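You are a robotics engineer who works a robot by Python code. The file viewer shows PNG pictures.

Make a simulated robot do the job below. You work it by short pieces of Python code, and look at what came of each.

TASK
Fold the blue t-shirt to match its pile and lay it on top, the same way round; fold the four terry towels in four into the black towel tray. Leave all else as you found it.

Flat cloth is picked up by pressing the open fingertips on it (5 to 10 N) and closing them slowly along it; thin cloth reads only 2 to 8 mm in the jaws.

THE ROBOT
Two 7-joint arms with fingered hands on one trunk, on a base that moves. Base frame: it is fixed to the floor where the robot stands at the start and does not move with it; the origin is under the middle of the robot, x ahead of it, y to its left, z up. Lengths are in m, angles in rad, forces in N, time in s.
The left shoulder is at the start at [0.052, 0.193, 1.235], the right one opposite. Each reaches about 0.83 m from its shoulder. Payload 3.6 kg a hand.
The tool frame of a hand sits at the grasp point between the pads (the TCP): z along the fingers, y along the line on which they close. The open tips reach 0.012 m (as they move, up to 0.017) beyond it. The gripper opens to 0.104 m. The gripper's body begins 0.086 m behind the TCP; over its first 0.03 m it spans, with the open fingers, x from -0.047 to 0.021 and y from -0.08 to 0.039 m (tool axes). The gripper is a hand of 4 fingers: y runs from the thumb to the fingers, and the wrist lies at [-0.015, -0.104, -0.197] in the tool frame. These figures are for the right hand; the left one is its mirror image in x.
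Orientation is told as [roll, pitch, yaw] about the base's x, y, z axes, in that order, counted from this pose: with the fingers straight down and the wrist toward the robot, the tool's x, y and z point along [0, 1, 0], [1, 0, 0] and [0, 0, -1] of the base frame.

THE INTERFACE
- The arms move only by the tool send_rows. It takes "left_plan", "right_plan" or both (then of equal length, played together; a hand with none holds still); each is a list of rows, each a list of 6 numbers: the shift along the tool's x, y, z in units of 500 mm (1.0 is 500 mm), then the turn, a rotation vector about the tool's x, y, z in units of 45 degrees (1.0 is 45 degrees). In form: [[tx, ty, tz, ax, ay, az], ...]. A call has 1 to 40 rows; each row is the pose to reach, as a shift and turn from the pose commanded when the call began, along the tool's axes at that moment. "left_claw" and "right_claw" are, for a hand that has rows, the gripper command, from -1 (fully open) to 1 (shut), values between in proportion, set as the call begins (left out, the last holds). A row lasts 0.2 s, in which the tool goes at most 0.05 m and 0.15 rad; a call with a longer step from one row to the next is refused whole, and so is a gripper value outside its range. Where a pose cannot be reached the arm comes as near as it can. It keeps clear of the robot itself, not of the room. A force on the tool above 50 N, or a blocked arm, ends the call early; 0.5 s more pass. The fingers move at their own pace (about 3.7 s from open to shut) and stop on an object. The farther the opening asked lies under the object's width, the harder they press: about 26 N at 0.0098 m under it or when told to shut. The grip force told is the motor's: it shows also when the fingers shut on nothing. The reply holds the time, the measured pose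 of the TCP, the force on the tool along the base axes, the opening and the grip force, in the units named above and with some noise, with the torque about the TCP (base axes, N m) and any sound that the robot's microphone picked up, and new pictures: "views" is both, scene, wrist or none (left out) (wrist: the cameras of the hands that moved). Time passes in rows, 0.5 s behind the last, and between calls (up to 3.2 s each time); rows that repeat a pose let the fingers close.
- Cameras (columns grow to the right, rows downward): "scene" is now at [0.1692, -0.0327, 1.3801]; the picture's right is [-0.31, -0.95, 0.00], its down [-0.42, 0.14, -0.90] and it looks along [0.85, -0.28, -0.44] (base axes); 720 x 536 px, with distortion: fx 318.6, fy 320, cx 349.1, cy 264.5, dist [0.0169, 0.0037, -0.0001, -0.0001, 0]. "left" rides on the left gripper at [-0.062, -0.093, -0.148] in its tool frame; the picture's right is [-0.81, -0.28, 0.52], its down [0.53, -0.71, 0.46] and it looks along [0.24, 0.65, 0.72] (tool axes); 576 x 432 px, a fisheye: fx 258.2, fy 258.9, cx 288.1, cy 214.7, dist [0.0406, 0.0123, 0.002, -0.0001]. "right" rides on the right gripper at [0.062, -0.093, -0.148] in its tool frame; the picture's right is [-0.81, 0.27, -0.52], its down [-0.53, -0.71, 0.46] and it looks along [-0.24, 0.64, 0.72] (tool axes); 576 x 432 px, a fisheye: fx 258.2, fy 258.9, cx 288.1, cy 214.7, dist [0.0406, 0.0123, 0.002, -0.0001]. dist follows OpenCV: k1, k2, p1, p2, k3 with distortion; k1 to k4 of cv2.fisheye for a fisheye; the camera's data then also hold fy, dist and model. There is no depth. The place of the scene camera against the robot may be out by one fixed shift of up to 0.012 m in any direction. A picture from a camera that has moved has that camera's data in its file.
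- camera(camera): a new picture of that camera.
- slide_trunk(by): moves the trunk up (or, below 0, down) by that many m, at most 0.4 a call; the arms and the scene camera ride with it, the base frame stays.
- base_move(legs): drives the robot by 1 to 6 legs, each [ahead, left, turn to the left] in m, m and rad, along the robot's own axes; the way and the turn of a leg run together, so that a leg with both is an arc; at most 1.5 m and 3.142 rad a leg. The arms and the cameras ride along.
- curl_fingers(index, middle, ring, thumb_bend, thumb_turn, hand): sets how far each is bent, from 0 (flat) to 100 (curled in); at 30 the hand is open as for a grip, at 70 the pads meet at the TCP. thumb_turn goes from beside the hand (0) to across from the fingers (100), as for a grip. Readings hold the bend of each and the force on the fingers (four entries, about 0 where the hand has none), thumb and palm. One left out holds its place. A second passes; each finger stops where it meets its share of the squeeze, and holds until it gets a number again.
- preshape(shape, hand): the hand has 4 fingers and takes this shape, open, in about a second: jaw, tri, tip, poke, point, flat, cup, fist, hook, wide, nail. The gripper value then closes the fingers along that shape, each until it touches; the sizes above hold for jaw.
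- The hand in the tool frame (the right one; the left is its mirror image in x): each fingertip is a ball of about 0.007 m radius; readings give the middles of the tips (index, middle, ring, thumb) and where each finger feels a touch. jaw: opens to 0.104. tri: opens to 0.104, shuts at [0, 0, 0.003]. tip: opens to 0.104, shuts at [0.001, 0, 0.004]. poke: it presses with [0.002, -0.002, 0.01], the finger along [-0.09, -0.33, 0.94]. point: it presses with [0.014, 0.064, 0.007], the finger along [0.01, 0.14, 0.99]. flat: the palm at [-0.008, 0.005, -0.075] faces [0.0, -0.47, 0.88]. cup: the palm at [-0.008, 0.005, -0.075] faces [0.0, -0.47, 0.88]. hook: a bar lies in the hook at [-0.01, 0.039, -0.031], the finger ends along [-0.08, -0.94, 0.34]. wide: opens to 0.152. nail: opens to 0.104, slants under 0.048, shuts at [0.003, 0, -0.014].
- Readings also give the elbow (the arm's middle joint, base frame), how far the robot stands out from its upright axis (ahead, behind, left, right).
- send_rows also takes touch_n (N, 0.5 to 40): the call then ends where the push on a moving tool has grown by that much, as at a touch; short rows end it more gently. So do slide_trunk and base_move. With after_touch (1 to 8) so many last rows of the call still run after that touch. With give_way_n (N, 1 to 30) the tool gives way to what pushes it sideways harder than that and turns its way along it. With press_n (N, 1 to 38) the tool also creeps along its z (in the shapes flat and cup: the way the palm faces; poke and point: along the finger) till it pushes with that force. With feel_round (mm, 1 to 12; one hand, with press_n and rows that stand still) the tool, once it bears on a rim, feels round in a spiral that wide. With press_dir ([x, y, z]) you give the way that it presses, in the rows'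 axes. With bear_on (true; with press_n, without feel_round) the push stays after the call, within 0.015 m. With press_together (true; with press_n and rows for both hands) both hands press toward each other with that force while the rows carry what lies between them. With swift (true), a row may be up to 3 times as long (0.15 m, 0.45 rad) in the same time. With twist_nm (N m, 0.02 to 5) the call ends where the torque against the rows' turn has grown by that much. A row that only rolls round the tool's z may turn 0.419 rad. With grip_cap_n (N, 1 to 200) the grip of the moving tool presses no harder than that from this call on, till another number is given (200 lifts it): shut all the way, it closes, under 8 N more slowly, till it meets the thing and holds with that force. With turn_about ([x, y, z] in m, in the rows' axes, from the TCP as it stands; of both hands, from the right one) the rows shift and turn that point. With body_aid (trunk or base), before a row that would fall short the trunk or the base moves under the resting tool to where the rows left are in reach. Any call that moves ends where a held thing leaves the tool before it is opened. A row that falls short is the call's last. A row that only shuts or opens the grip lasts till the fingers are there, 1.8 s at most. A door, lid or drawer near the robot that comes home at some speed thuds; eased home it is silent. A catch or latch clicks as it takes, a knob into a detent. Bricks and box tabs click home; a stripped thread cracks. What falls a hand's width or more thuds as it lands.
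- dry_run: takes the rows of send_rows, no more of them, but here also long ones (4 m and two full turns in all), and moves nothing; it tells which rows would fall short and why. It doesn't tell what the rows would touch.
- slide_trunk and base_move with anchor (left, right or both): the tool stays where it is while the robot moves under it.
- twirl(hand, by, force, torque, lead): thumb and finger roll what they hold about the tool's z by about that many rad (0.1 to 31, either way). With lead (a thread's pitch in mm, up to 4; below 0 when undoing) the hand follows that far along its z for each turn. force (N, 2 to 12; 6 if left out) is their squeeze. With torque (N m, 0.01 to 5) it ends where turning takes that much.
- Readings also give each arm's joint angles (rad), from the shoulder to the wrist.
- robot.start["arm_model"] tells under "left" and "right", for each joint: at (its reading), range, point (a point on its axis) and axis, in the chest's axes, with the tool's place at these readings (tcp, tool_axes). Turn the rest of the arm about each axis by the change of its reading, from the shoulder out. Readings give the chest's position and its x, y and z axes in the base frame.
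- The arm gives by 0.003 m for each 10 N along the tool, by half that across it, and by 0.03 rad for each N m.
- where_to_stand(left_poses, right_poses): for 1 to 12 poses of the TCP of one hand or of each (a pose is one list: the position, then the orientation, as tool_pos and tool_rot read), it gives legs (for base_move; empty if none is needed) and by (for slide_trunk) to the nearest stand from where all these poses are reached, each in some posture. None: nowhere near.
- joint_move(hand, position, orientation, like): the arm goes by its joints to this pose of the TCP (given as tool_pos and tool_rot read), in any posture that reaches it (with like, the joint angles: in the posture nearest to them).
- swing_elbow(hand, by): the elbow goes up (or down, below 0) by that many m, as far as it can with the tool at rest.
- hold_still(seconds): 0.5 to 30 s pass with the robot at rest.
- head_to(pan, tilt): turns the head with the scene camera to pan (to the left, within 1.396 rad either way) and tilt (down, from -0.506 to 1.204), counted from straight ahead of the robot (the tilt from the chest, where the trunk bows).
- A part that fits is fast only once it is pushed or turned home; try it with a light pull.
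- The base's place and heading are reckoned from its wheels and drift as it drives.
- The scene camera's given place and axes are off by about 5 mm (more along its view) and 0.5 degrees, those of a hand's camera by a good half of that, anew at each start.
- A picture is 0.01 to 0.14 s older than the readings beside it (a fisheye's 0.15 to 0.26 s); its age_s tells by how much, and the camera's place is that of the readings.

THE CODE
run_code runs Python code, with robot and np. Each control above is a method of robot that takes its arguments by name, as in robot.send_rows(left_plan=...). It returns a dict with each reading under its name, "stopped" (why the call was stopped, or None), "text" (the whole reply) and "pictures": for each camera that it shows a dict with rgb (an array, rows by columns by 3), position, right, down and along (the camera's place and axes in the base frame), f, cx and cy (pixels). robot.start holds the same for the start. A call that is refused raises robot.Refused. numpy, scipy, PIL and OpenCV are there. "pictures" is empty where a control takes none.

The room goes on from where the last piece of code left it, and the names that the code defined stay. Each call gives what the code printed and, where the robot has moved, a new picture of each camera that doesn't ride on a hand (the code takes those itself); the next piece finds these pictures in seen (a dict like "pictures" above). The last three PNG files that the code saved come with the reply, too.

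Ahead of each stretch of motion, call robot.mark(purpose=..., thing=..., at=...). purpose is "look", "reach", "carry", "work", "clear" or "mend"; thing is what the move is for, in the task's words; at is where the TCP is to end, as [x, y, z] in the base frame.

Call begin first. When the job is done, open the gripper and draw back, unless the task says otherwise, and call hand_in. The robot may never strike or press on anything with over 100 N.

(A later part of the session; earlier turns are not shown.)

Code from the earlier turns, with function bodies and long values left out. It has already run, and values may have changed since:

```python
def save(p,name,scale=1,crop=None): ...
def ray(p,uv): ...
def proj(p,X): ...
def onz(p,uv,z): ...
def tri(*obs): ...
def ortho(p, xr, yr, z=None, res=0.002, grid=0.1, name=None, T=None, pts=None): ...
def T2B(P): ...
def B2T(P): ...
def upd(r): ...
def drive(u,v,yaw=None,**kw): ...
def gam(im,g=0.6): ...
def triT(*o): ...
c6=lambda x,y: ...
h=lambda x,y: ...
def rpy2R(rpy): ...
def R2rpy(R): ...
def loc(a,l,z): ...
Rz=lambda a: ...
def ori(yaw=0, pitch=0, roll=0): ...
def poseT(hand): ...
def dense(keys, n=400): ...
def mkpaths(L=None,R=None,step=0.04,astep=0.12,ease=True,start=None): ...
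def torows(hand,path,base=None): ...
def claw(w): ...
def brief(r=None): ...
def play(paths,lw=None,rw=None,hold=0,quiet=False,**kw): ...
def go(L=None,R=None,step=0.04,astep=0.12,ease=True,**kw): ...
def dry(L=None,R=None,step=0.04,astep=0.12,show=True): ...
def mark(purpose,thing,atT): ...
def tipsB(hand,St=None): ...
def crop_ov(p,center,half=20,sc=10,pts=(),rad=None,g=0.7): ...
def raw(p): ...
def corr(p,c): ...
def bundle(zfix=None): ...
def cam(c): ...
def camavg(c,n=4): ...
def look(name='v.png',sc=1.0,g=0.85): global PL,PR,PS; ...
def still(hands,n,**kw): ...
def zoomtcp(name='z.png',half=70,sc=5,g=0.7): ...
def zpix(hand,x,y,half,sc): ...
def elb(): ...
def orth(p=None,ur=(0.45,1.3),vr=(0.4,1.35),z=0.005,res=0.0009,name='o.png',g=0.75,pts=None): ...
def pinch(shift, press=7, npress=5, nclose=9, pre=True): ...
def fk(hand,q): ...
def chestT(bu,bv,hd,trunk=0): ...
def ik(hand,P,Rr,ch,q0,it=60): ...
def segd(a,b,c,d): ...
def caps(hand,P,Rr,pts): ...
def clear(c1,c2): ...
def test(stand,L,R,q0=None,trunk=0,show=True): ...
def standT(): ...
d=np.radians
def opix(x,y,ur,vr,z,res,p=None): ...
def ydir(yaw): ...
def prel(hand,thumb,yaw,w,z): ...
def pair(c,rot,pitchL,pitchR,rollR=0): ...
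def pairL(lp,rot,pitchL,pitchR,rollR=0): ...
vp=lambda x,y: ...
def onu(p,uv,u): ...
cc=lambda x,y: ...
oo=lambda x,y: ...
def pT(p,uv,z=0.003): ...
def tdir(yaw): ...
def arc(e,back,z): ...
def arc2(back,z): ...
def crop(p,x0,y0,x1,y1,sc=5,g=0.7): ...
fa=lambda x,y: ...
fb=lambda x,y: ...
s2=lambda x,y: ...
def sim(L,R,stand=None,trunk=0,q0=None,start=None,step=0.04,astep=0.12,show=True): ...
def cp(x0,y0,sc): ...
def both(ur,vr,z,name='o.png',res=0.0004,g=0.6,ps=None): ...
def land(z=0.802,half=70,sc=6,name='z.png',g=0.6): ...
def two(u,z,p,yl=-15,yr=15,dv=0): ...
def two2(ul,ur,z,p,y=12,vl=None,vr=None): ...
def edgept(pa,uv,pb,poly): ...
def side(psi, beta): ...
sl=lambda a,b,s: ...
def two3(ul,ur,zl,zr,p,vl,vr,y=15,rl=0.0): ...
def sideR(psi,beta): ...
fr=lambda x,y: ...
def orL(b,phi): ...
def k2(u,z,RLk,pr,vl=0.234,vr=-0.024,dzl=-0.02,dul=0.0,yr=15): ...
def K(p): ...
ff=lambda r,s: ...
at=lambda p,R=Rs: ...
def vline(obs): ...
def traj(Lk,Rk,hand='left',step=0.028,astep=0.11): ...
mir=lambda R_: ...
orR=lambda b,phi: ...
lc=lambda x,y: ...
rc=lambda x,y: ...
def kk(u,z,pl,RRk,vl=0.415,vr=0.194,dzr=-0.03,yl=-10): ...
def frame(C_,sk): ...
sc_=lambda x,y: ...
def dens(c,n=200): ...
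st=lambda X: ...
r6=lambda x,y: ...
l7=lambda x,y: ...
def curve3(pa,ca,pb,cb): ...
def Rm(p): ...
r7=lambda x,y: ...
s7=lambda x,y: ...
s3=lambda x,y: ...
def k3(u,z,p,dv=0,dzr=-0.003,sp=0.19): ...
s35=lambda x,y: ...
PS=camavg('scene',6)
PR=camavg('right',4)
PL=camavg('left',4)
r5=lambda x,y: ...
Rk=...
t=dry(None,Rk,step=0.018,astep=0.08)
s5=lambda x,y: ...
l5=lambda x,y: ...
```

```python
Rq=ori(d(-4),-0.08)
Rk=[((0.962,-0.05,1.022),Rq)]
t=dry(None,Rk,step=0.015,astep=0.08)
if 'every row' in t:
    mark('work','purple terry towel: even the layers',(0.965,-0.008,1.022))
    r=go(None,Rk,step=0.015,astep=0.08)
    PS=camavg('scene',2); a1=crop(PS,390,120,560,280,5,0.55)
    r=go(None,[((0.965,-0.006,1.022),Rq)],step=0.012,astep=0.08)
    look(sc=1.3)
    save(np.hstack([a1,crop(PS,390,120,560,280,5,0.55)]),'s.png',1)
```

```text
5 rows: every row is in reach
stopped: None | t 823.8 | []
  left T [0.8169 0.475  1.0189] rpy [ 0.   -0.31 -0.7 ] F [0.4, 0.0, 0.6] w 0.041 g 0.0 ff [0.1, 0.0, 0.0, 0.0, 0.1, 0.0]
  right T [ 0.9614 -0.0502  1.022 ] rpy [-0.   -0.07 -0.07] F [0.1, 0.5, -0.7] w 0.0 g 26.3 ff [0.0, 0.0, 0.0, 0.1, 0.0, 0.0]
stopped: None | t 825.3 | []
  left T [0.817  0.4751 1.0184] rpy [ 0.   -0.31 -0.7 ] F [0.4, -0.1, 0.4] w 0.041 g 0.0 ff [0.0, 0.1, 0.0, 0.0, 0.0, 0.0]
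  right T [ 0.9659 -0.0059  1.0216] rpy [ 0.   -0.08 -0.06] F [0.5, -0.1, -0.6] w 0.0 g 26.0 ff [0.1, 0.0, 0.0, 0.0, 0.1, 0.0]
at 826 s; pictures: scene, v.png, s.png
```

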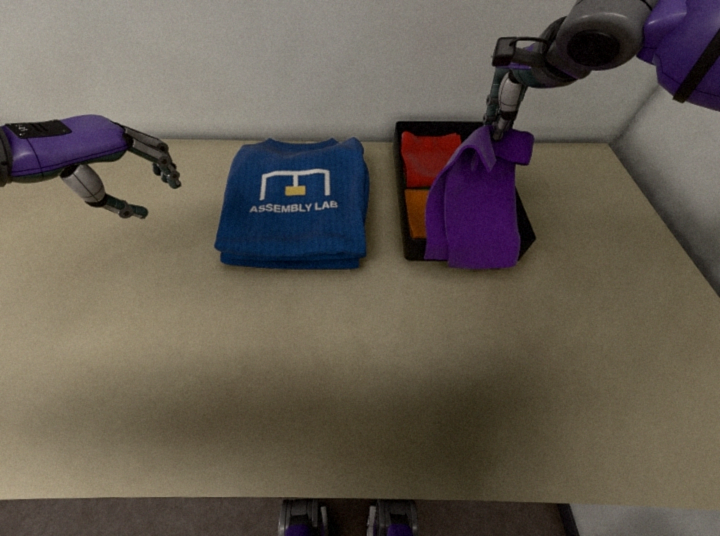

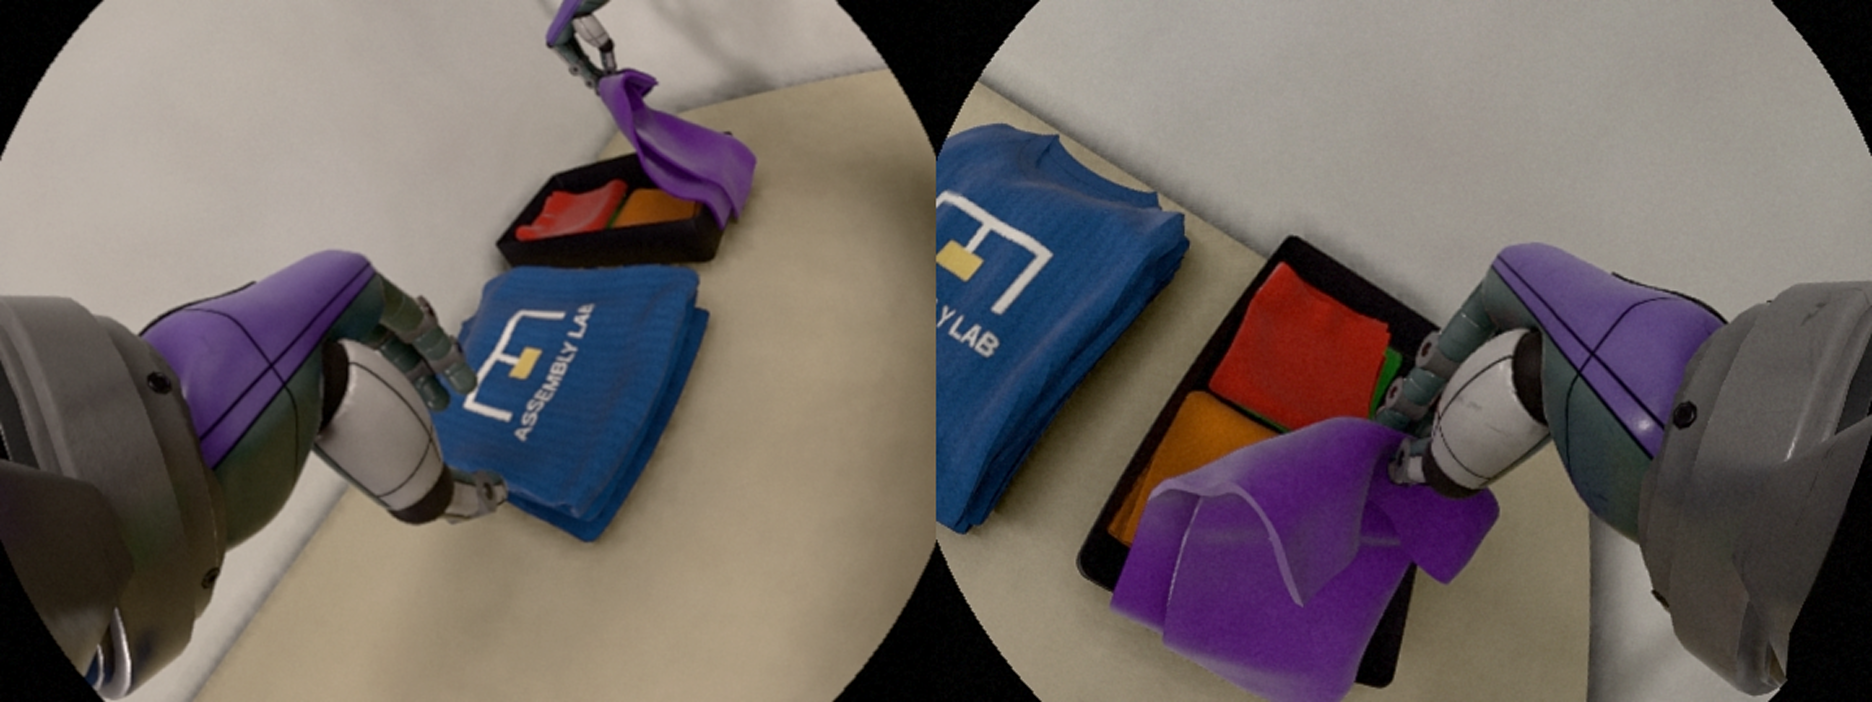

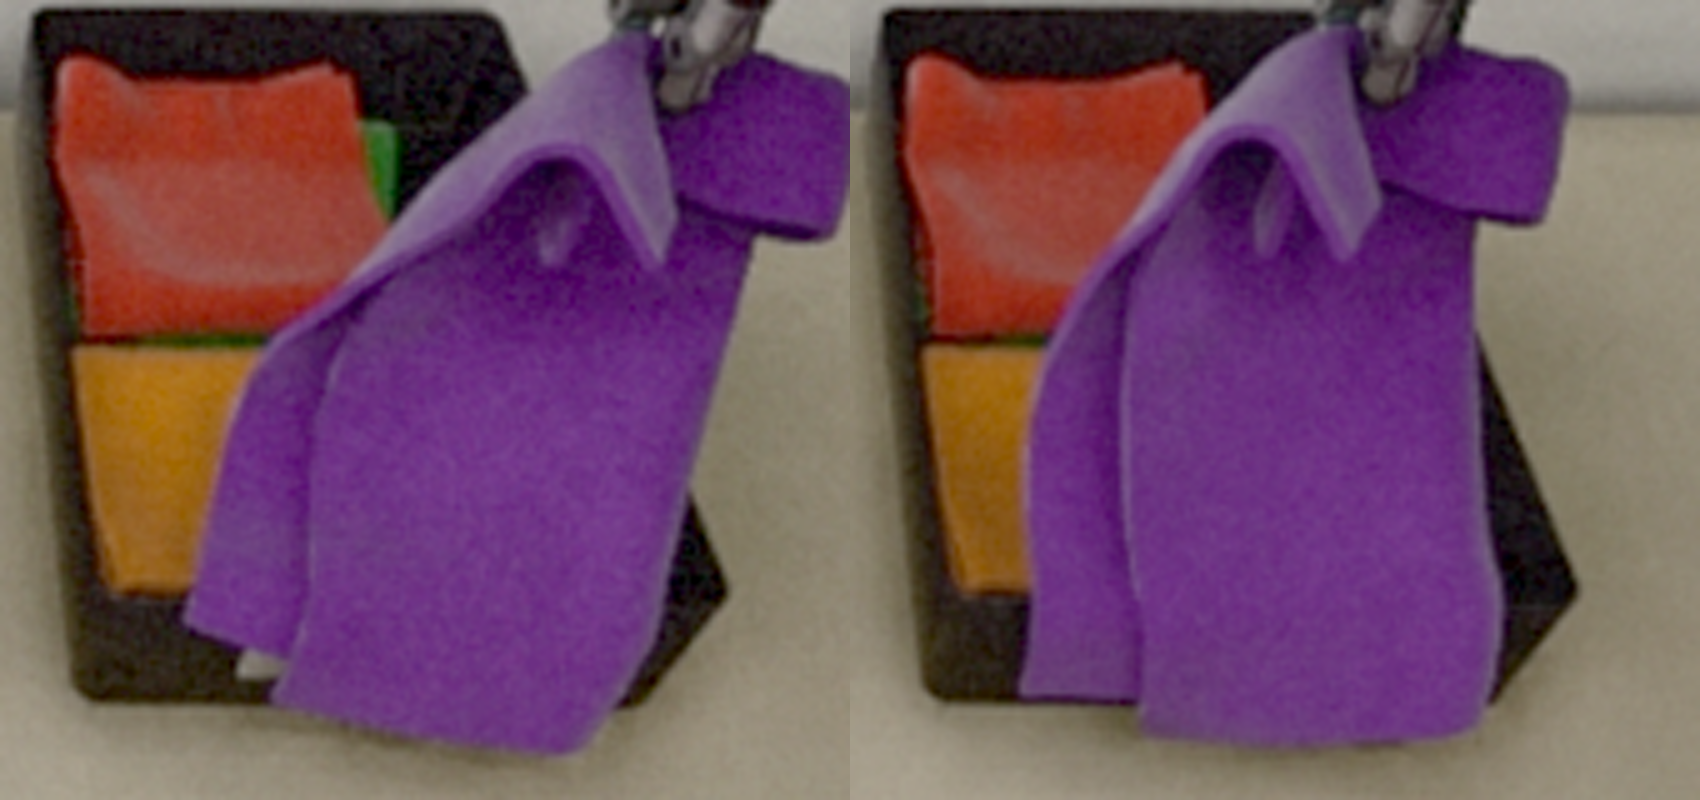

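```python
Rk=[((0.93,-0.010,1.046),ori(d(-7),-0.1)),((0.888,-0.016,1.06),ori(d(-12),-0.13)),((0.845,-0.03,1.066),ori(d(-20),-0.16)),((0.812,-0.055,1.069),ori(d(-30),-0.18))]
sim(None,Rk,step=0.018,astep=0.07); t=dry(None,Rk,step=0.018,astep=0.07)
print(np.round(traj(None,Rk,'right'),2))
```

```text
sim: max err [0.0002 0.0001] min clear 0.265 min elbow z [1.2271 1.251 ] R elbow v min -0.26 j4 max [2.14 2.43] q end [ 1.5  1.6 -1.3  2.1  1.6 -0.5 -0.2] [ 2.2  1.2 -1.8  2.4  0.8 -1.6  1.7]
11 rows: every row is in reach
[[ 2.06  0.95 -1.77  1.82  0.94 -1.07  1.16  0.63 -0.21  1.25  0.  ]
 [ 2.09  1.   -1.76  1.92  0.92 -1.14  1.22  0.61 -0.22  1.26  0.  ]
 [ 2.11  1.05 -1.76  2.04  0.89 -1.22  1.31  0.6  -0.23  1.26  0.  ]
 [ 2.12  1.1  -1.76  2.15  0.86 -1.3   1.39  0.59 -0.24  1.26  0.  ]
 [ 2.14  1.14 -1.76  2.25  0.83 -1.4   1.49  0.58 -0.24  1.26  0.  ]
 [ 2.14  1.17 -1.76  2.34  0.81 -1.51  1.59  0.57 -0.25  1.26  0.  ]
 [ 2.15  1.2  -1.76  2.4   0.81 -1.6   1.67  0.56 -0.25  1.26  0.  ]
 [ 2.15  1.22 -1.76  2.43  0.8  -1.65  1.71  0.55 -0.26  1.26  0.  ]]
at 826 s; pictures: scene
```

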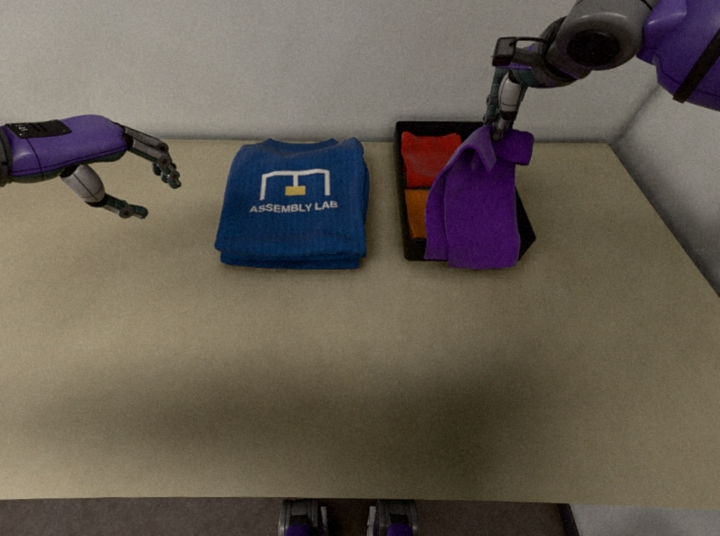

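```python
mark('mend','purple terry towel: even the layers',Rk[-1][0])
r=go(None,Rk,step=0.018,astep=0.07)
look(sc=1.3)
save(np.hstack([crop(PS,420,150,590,310,5,0.55),crop(PL,350,10,520,170,5,0.55)]),'s.png',1)
```

```text
stopped: None | t 828.6 | []
  left T [0.817  0.4751 1.0189] rpy [ 0.   -0.31 -0.7 ] F [0.4, -0.1, 0.9] w 0.041 g 0.1 ff [0.2, 0.0, 0.0, 0.0, 0.0, 0.0]
  right T [ 0.8112 -0.0551  1.0698] rpy [ 0.   -0.18 -0.52] F [0.5, 0.4, -0.7] w 0.0 g 26.1 ff [0.1, 0.1, 0.1, 0.0, 0.0, 0.0]
at 831 s; pictures: scene, v.png, s.png
```

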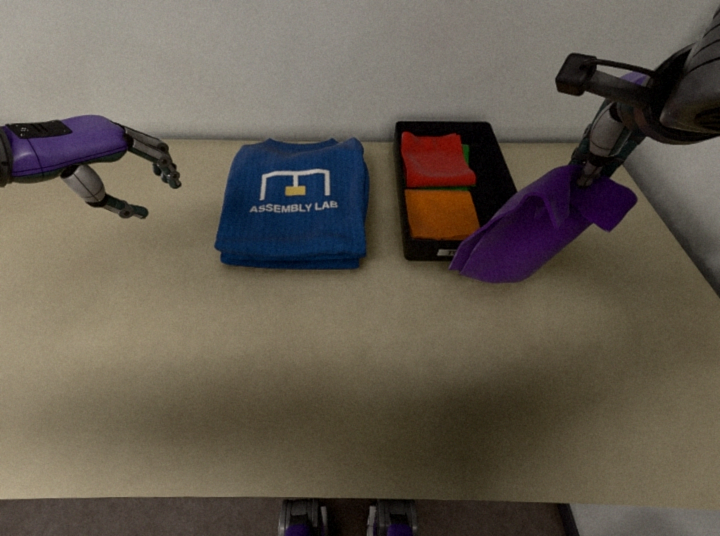

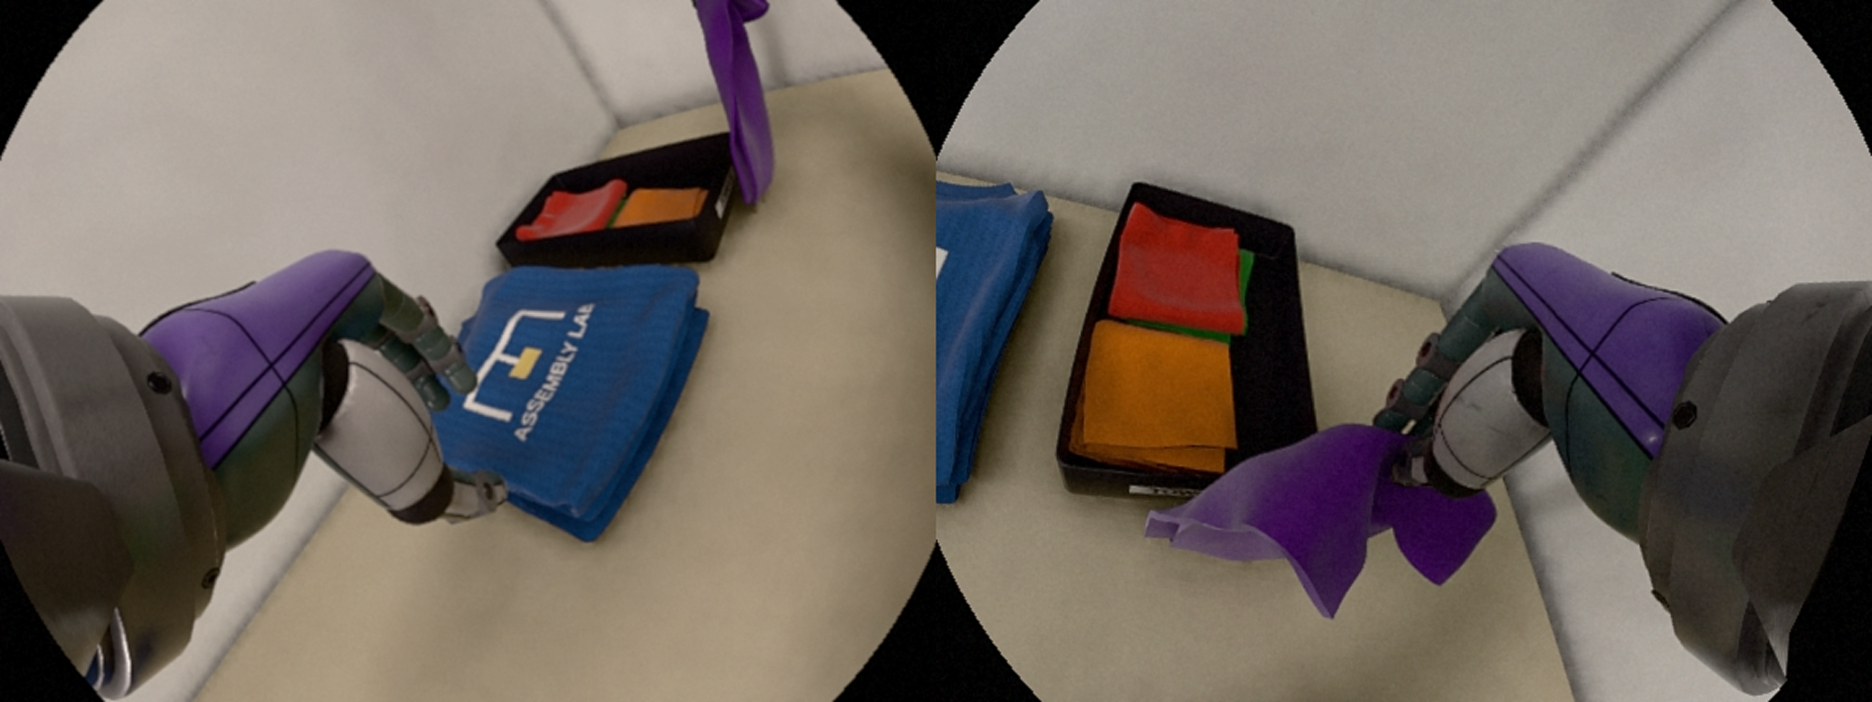

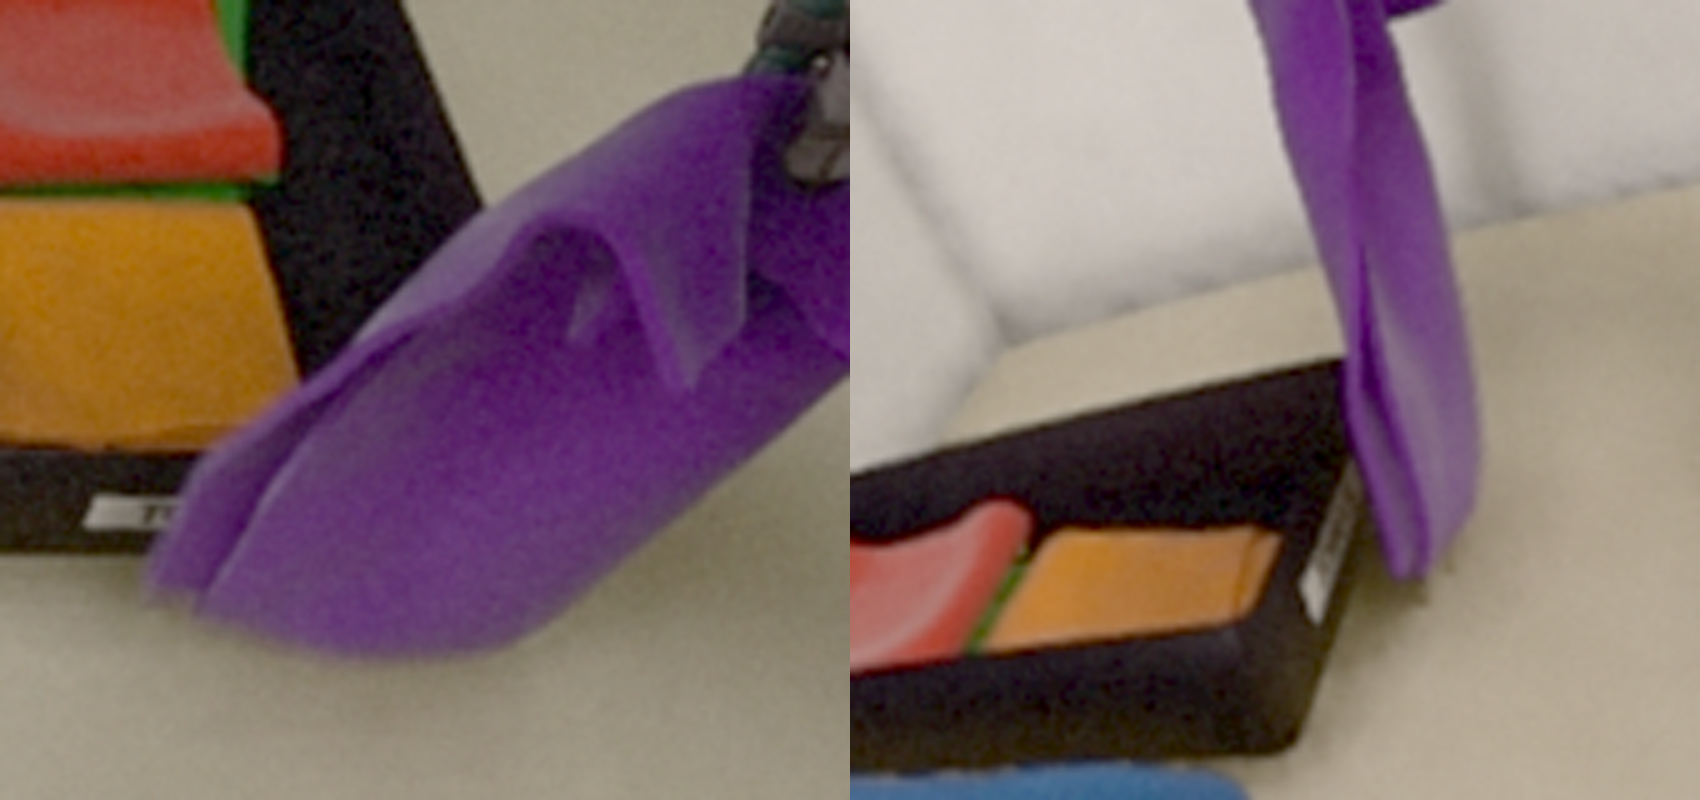

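```python
Rk=[((0.83,-0.052,1.069),ori(d(-30),-0.17)),((0.852,-0.034,1.069),ori(d(-29),-0.16)),((0.878,-0.012,1.066),ori(d(-26),-0.15)),((0.92,-0.002,1.053),ori(d(-17),-0.12)),((0.965,0.0,1.022),ori(d(-8),-0.08))]
t=dry(None,Rk,step=0.015,astep=0.07)
if 'every row' in t:
    mark('work','purple terry towel: second fold in the tray',(1.05,0.0,0.945))
    r=go(None,Rk,step=0.015,astep=0.07)
    look(sc=1.3)
    save(np.hstack([crop(PS,390,120,560,280,5,0.55),crop(PL,300,30,470,190,5,0.55)]),'s.png',1)
```

```text
14 rows: every row is in reach
stopped: None | t 833.9 | []
  left T [0.817 0.475 1.019] rpy [ 0.   -0.31 -0.7 ] F [0.4, -0.2, 0.7] w 0.041 g 0.0 ff [0.0, 0.0, 0.0, 0.0, 0.1, 0.0]
  right T [ 0.9658 -0.0006  1.0216] rpy [ 0.   -0.08 -0.14] F [0.4, 0.3, -0.4] w 0.0 g 26.1 ff [0.0, 0.0, 0.0, 0.0, 0.0, 0.0]
at 834 s; pictures: scene, v.png, s.png
```

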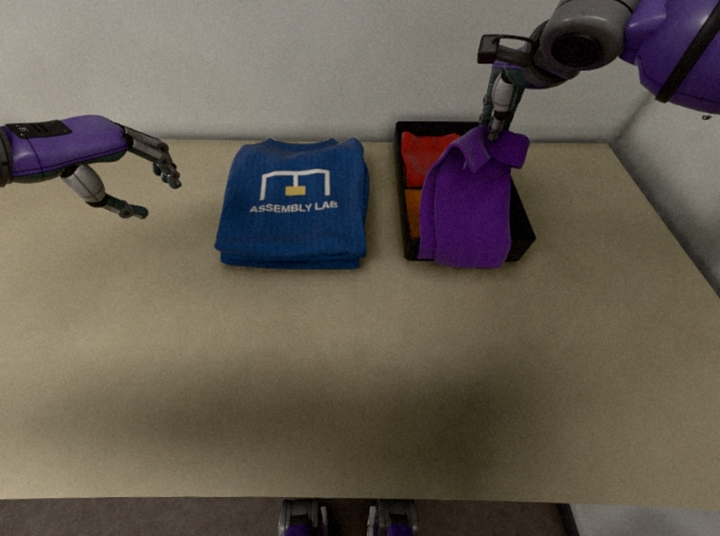

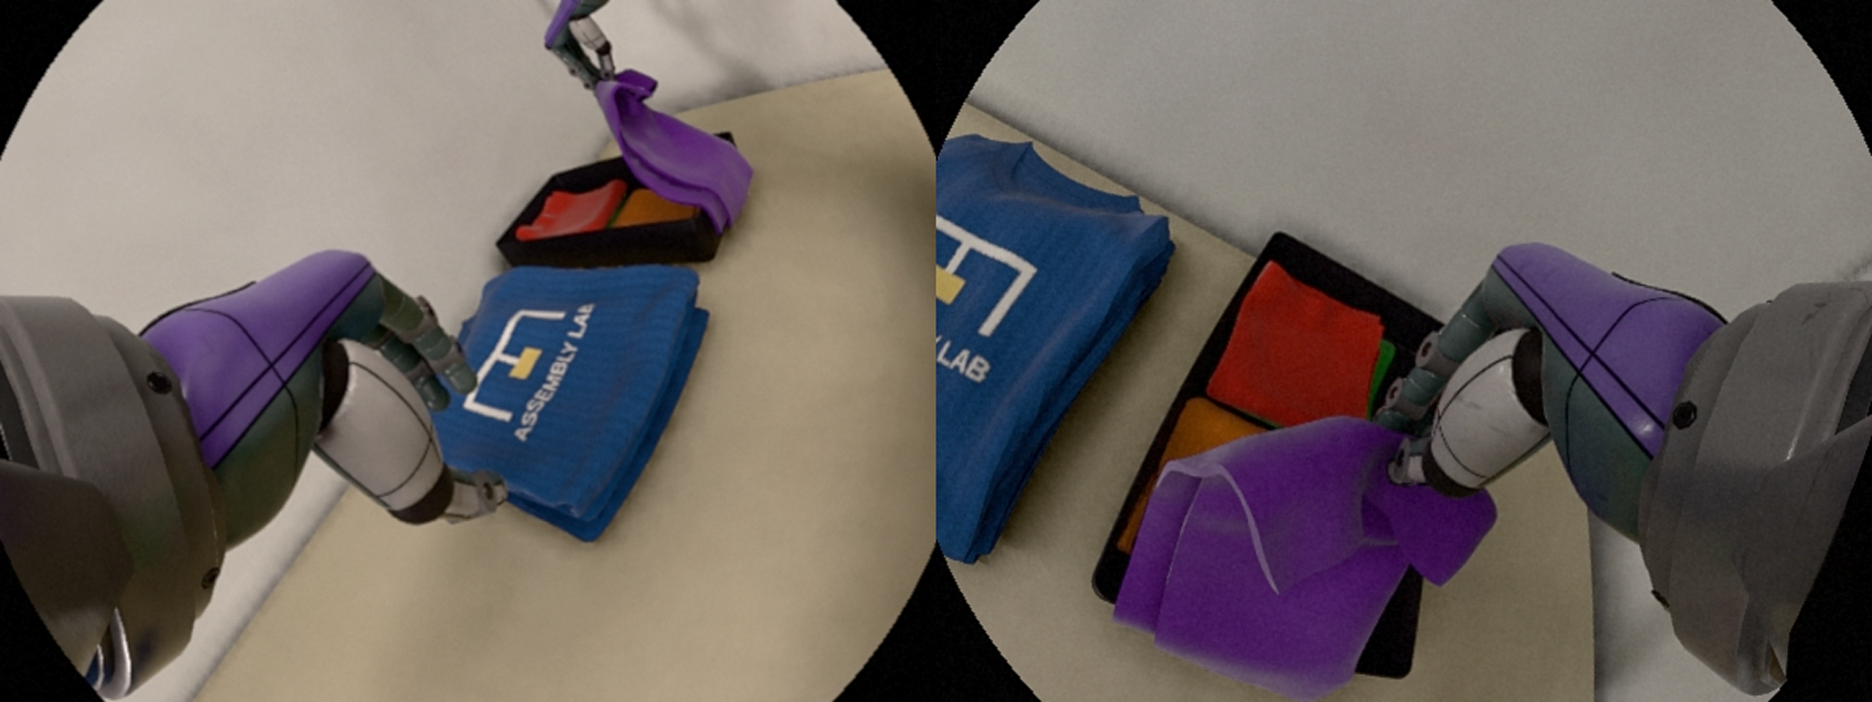

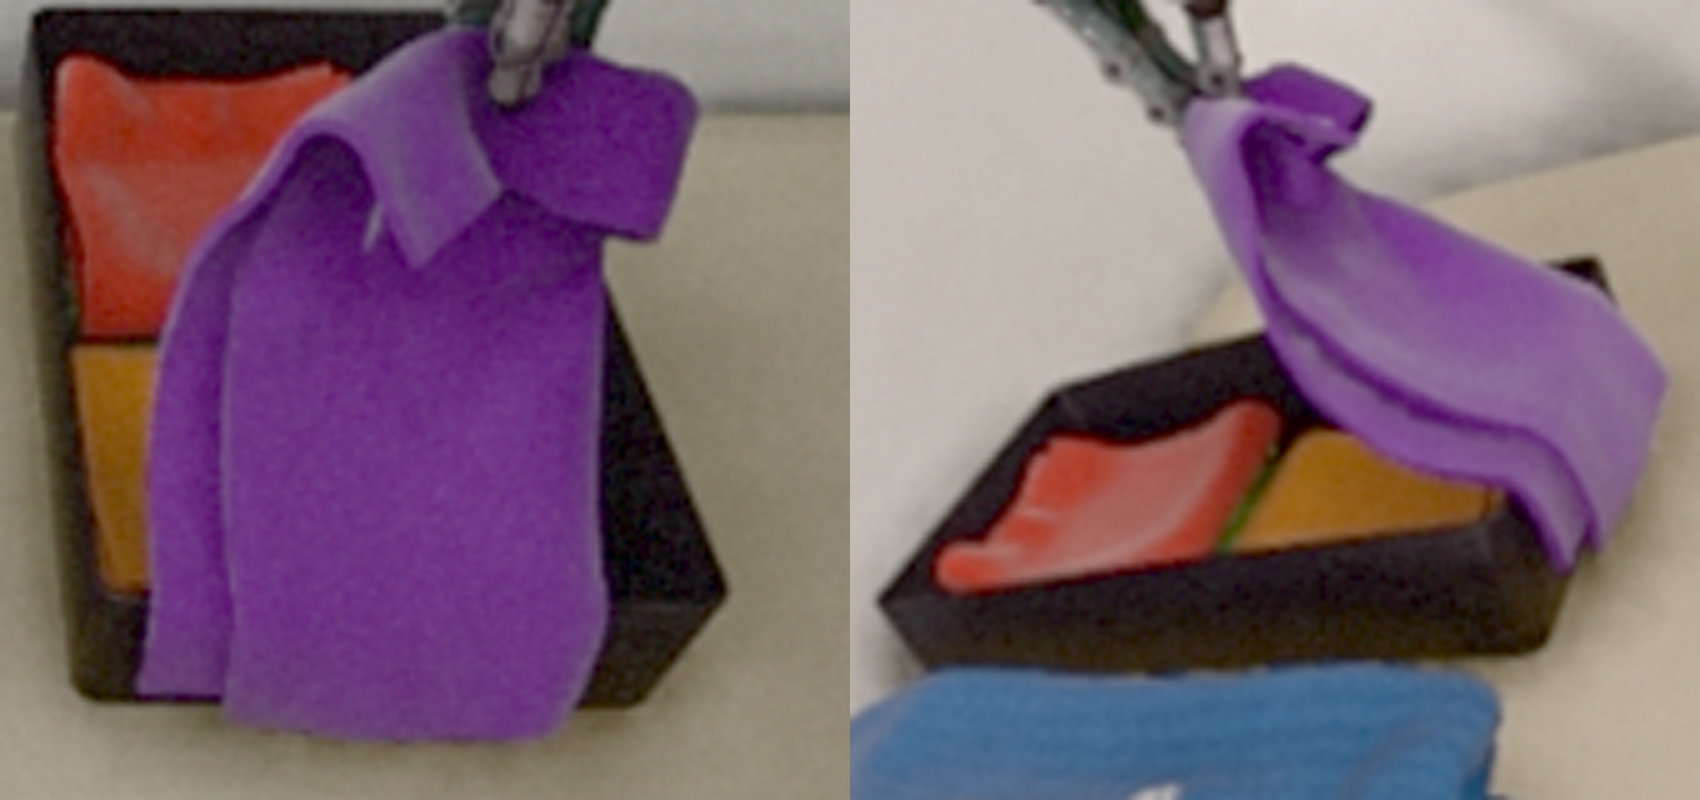

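```python
Rk=[((1.012,0.003,0.988),ori(d(-6),-0.05)),((1.06,0.004,0.955),ori(d(-5),-0.03))]
t=dry(None,Rk,step=0.016,astep=0.07)
if 'every row' in t:
    r=go(None,Rk,step=0.016,astep=0.07)
    look(sc=1.3)
    save(np.hstack([crop(PS,390,120,560,280,5,0.55),crop(PL,300,30,470,190,5,0.55)]),'s.png',1)
```

```text
9 rows: every row is in reach
stopped: None | t 836.5 | []
  left T [0.8169 0.4752 1.019 ] rpy [ 0.   -0.31 -0.7 ] F [0.2, -0.1, 0.6] w 0.041 g 0.1 ff [0.0, 0.0, 0.0, 0.0, 0.0, 0.0]
  right T [1.0593 0.0044 0.9548] rpy [-0.   -0.03 -0.09] F [0.0, 0.1, -1.0] w 0.0 g 25.7 ff [0.0, 0.1, 0.1, 0.0, 0.0, 0.0]
at 837 s; pictures: scene, v.png, s.png
```

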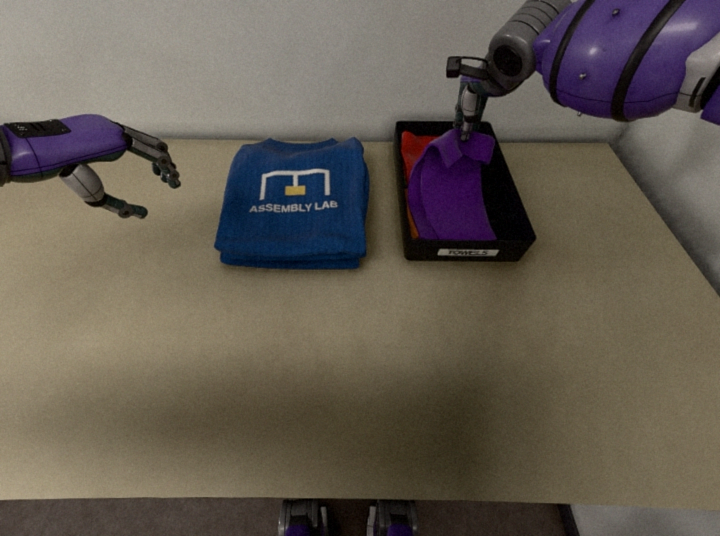

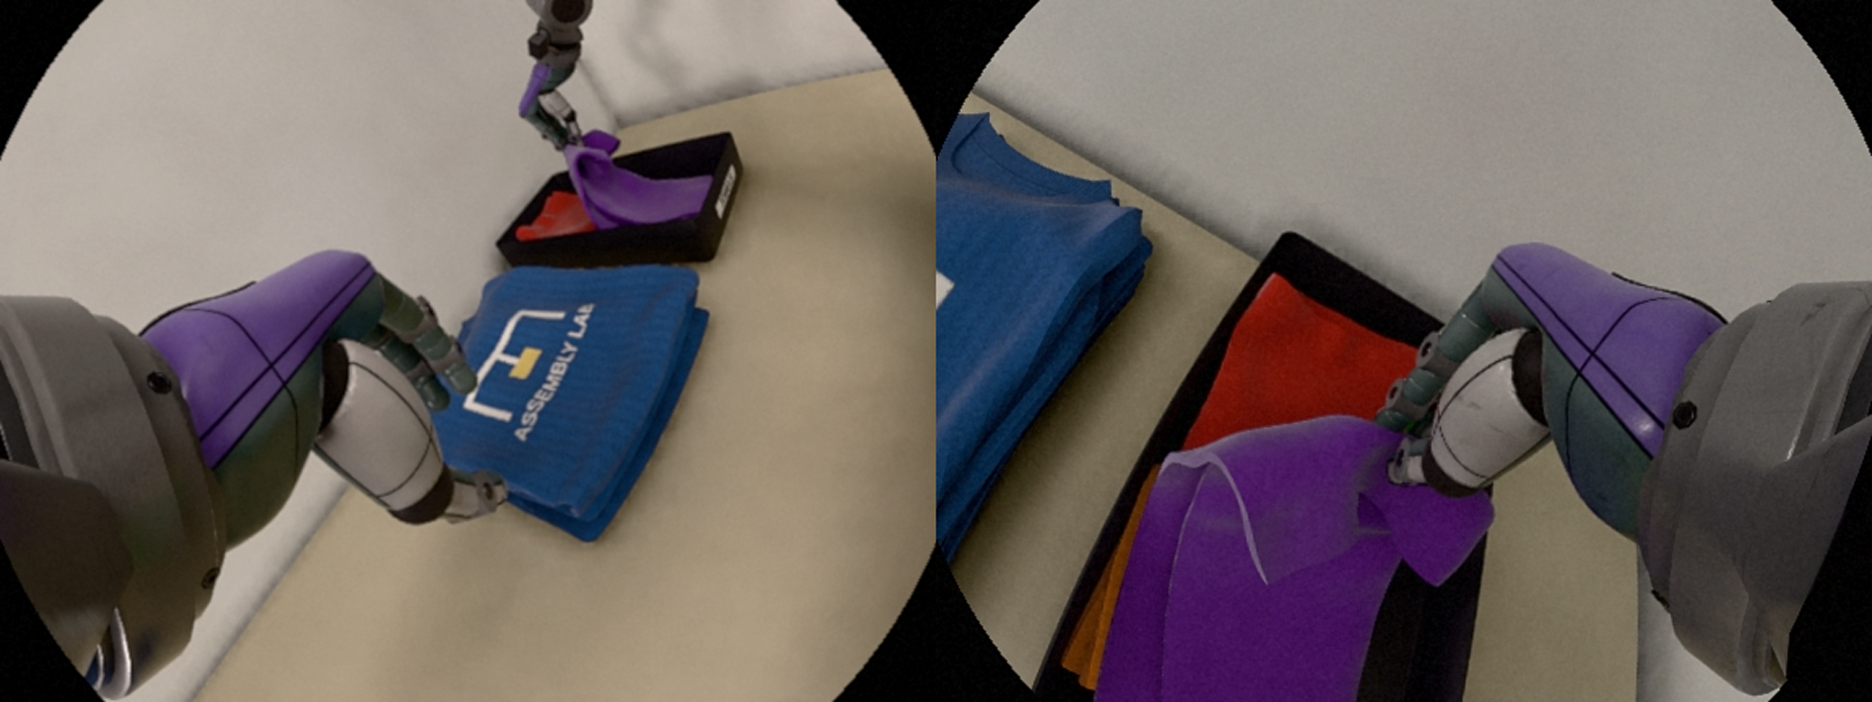

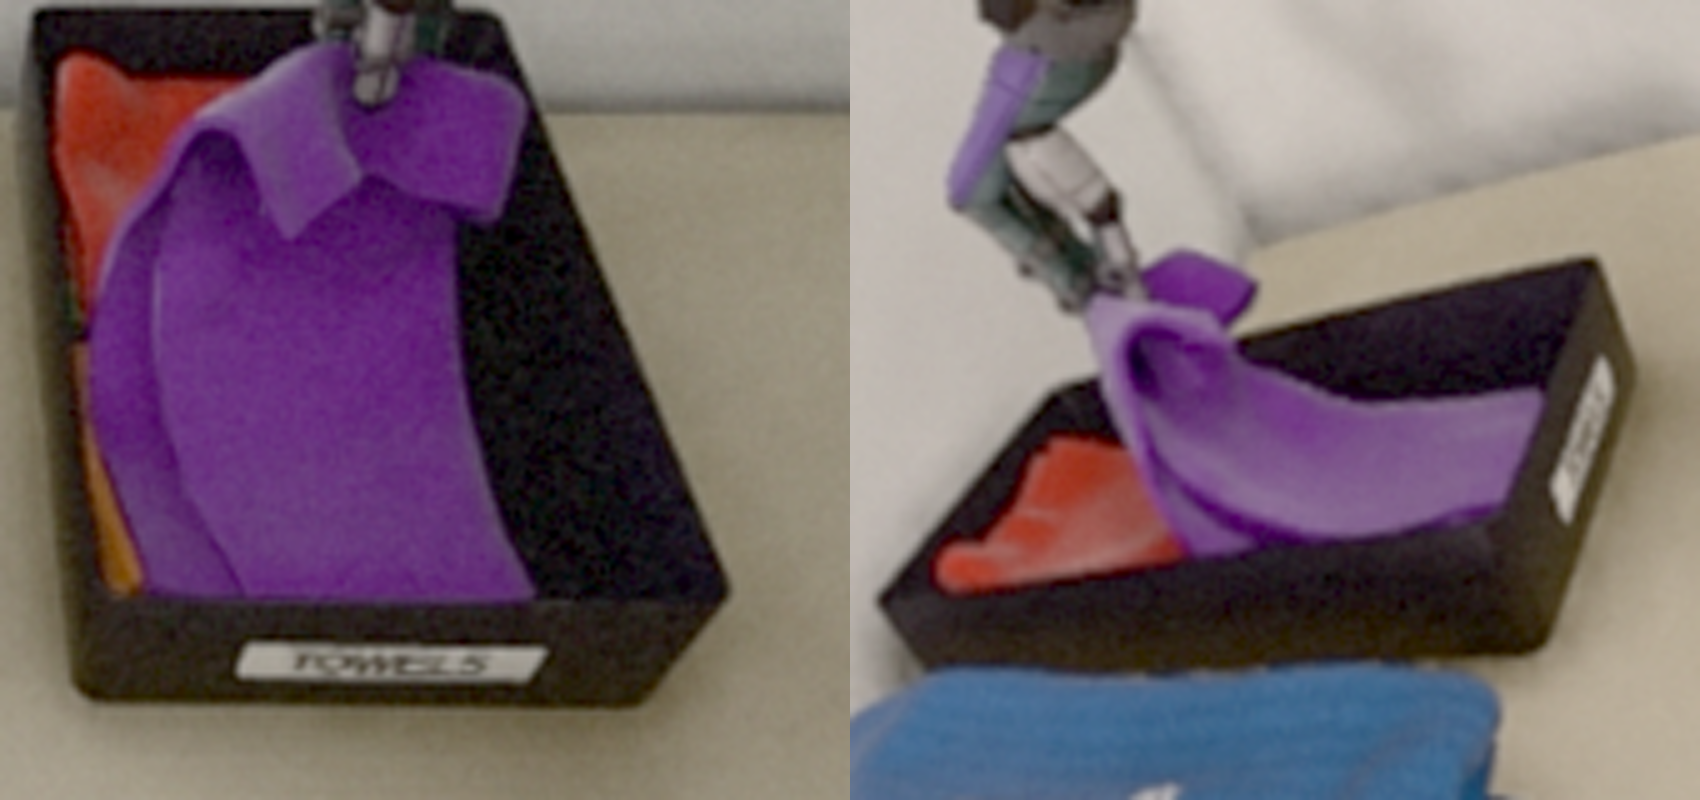

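```python
print('fold edge'); E=curve3(PL,[l5(*p) for p in [(1538,390),(1480,393),(1420,402),(1350,402),(1290,382),(1245,352)]],PS,[s5(*p) for p in [(560,640),(535,598),(500,530),(475,450),(462,360),(457,280),(457,215)]])
print('upper edge'); E=curve3(PL,[l5(*p) for p in [(1500,503),(1440,520),(1350,540),(1270,530),(1200,495),(1150,440)]],PS,[s5(*p) for p in [(265,640),(243,597),(205,520),(175,440),(158,350),(157,260),(175,170)]])
print('under edge'); E=curve3(PR,[rc(*p) for p in [(1096,695),(1108,630),(1125,570),(1145,510)]],PS,[s5(*p) for p in [(155,640),(143,597),(120,520),(97,440),(90,350),(105,270),(140,200)]])
save(crop(PR,60,270,360,432,5,0.5),'z.png',1)
```

```text
fold edge
[ 0.902 -0.076  0.821] 0.2 15
[ 0.928 -0.067  0.829] 0.5 34
[ 0.961 -0.066  0.83 ] 0.1 52
[ 1.    -0.067  0.837] 0.4 74
[ 1.026 -0.063  0.858] 0.1 95
[ 1.038 -0.056  0.884] 0.4 114
upper edge
[0.889 0.044 0.834] 0.1 12
[0.916 0.05  0.833] 0.1 26
[0.959 0.057 0.833] 0.3 47
[0.992 0.064 0.848] 0.3 68
[1.015 0.069 0.875] 0.5 89
[1.023 0.07  0.909] 0.5 109
under edge
[0.893 0.082 0.829] 0.0 12
[0.931 0.088 0.834] 0.3 34
[0.965 0.091 0.834] 0.3 51
[0.999 0.094 0.848] 0.0 73
at 837 s; pictures: z.png
```

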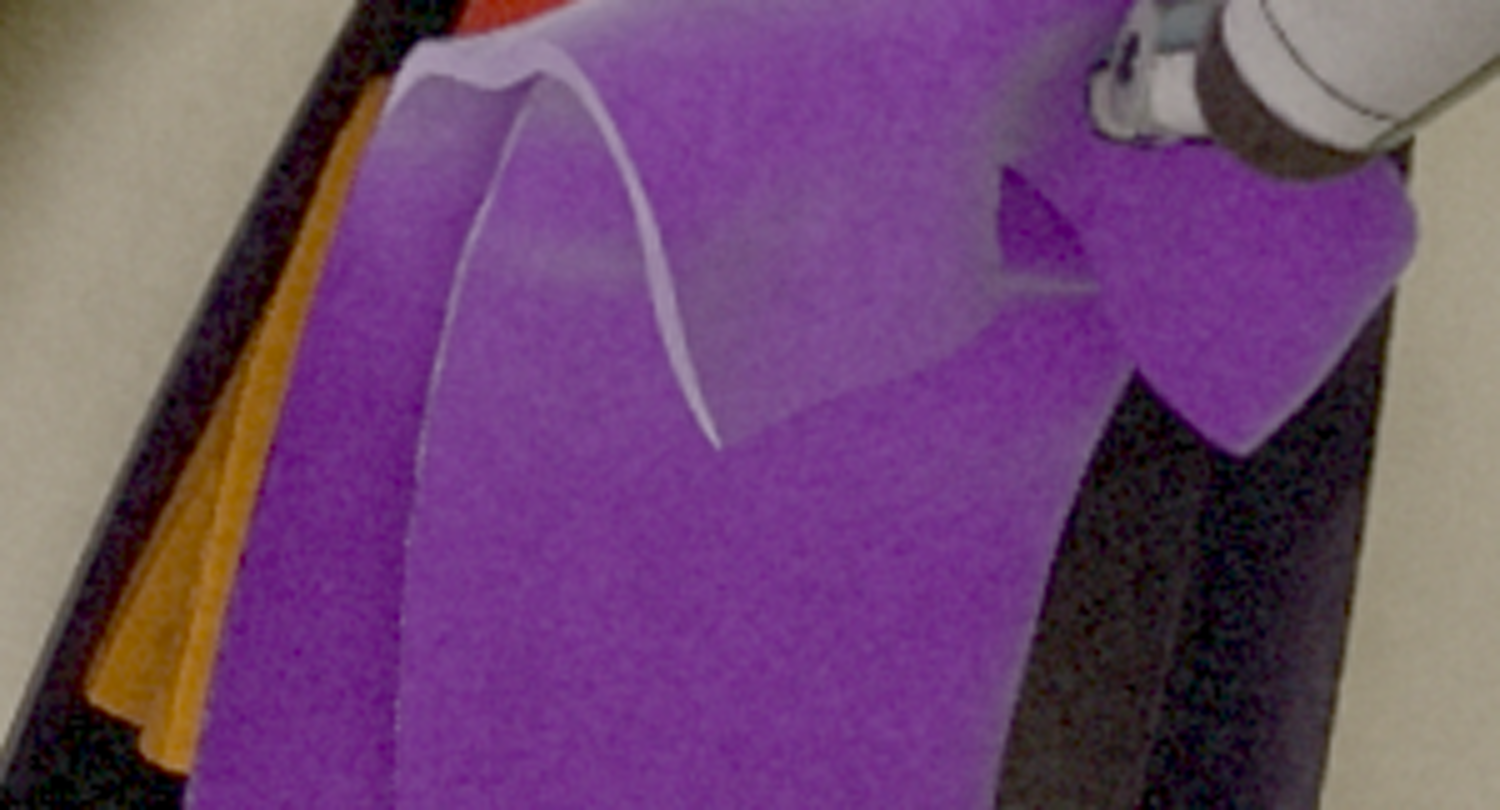

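```python
Rk=[((1.025,0.003,0.942),ori(d(-2),-0.06)),((0.987,0.001,0.922),ori(d(0),-0.1)),((0.960,-0.001,0.893),ori(d(2),-0.12)),((0.946,-0.002,0.866),ori(d(3),-0.12))]
t=dry(None,Rk,step=0.015,astep=0.07)
if 'every row' in t:
    mark('work','purple terry towel: second fold in the tray',Rk[-1][0])
    r=go(None,Rk,step=0.015,astep=0.07)
    look(sc=1.3)
    save(np.hstack([crop(PS,390,140,560,300,5,0.55),crop(PL,320,40,490,200,5,0.55)]),'s.png',1)
    save(crop(PR,60,200,420,432,4,0.5),'z.png',1)
```

```text
12 rows: every row is in reach
stopped: None | t 839.5 | []
  left T [0.8168 0.475  1.019 ] rpy [ 0.   -0.31 -0.7 ] F [0.2, -0.4, 0.5] w 0.041 g 0.1 ff [0.1, 0.0, 0.0, 0.0, 0.0, 0.0]
  right T [ 0.9457 -0.0029  0.8667] rpy [ 0.   -0.12  0.05] F [0.5, 0.5, 0.3] w 0.0 g 26.9 ff [0.0, 0.0, 0.0, 0.0, 0.0, 0.0]
at 840 s; pictures: scene, v.png, s.png, z.png
```

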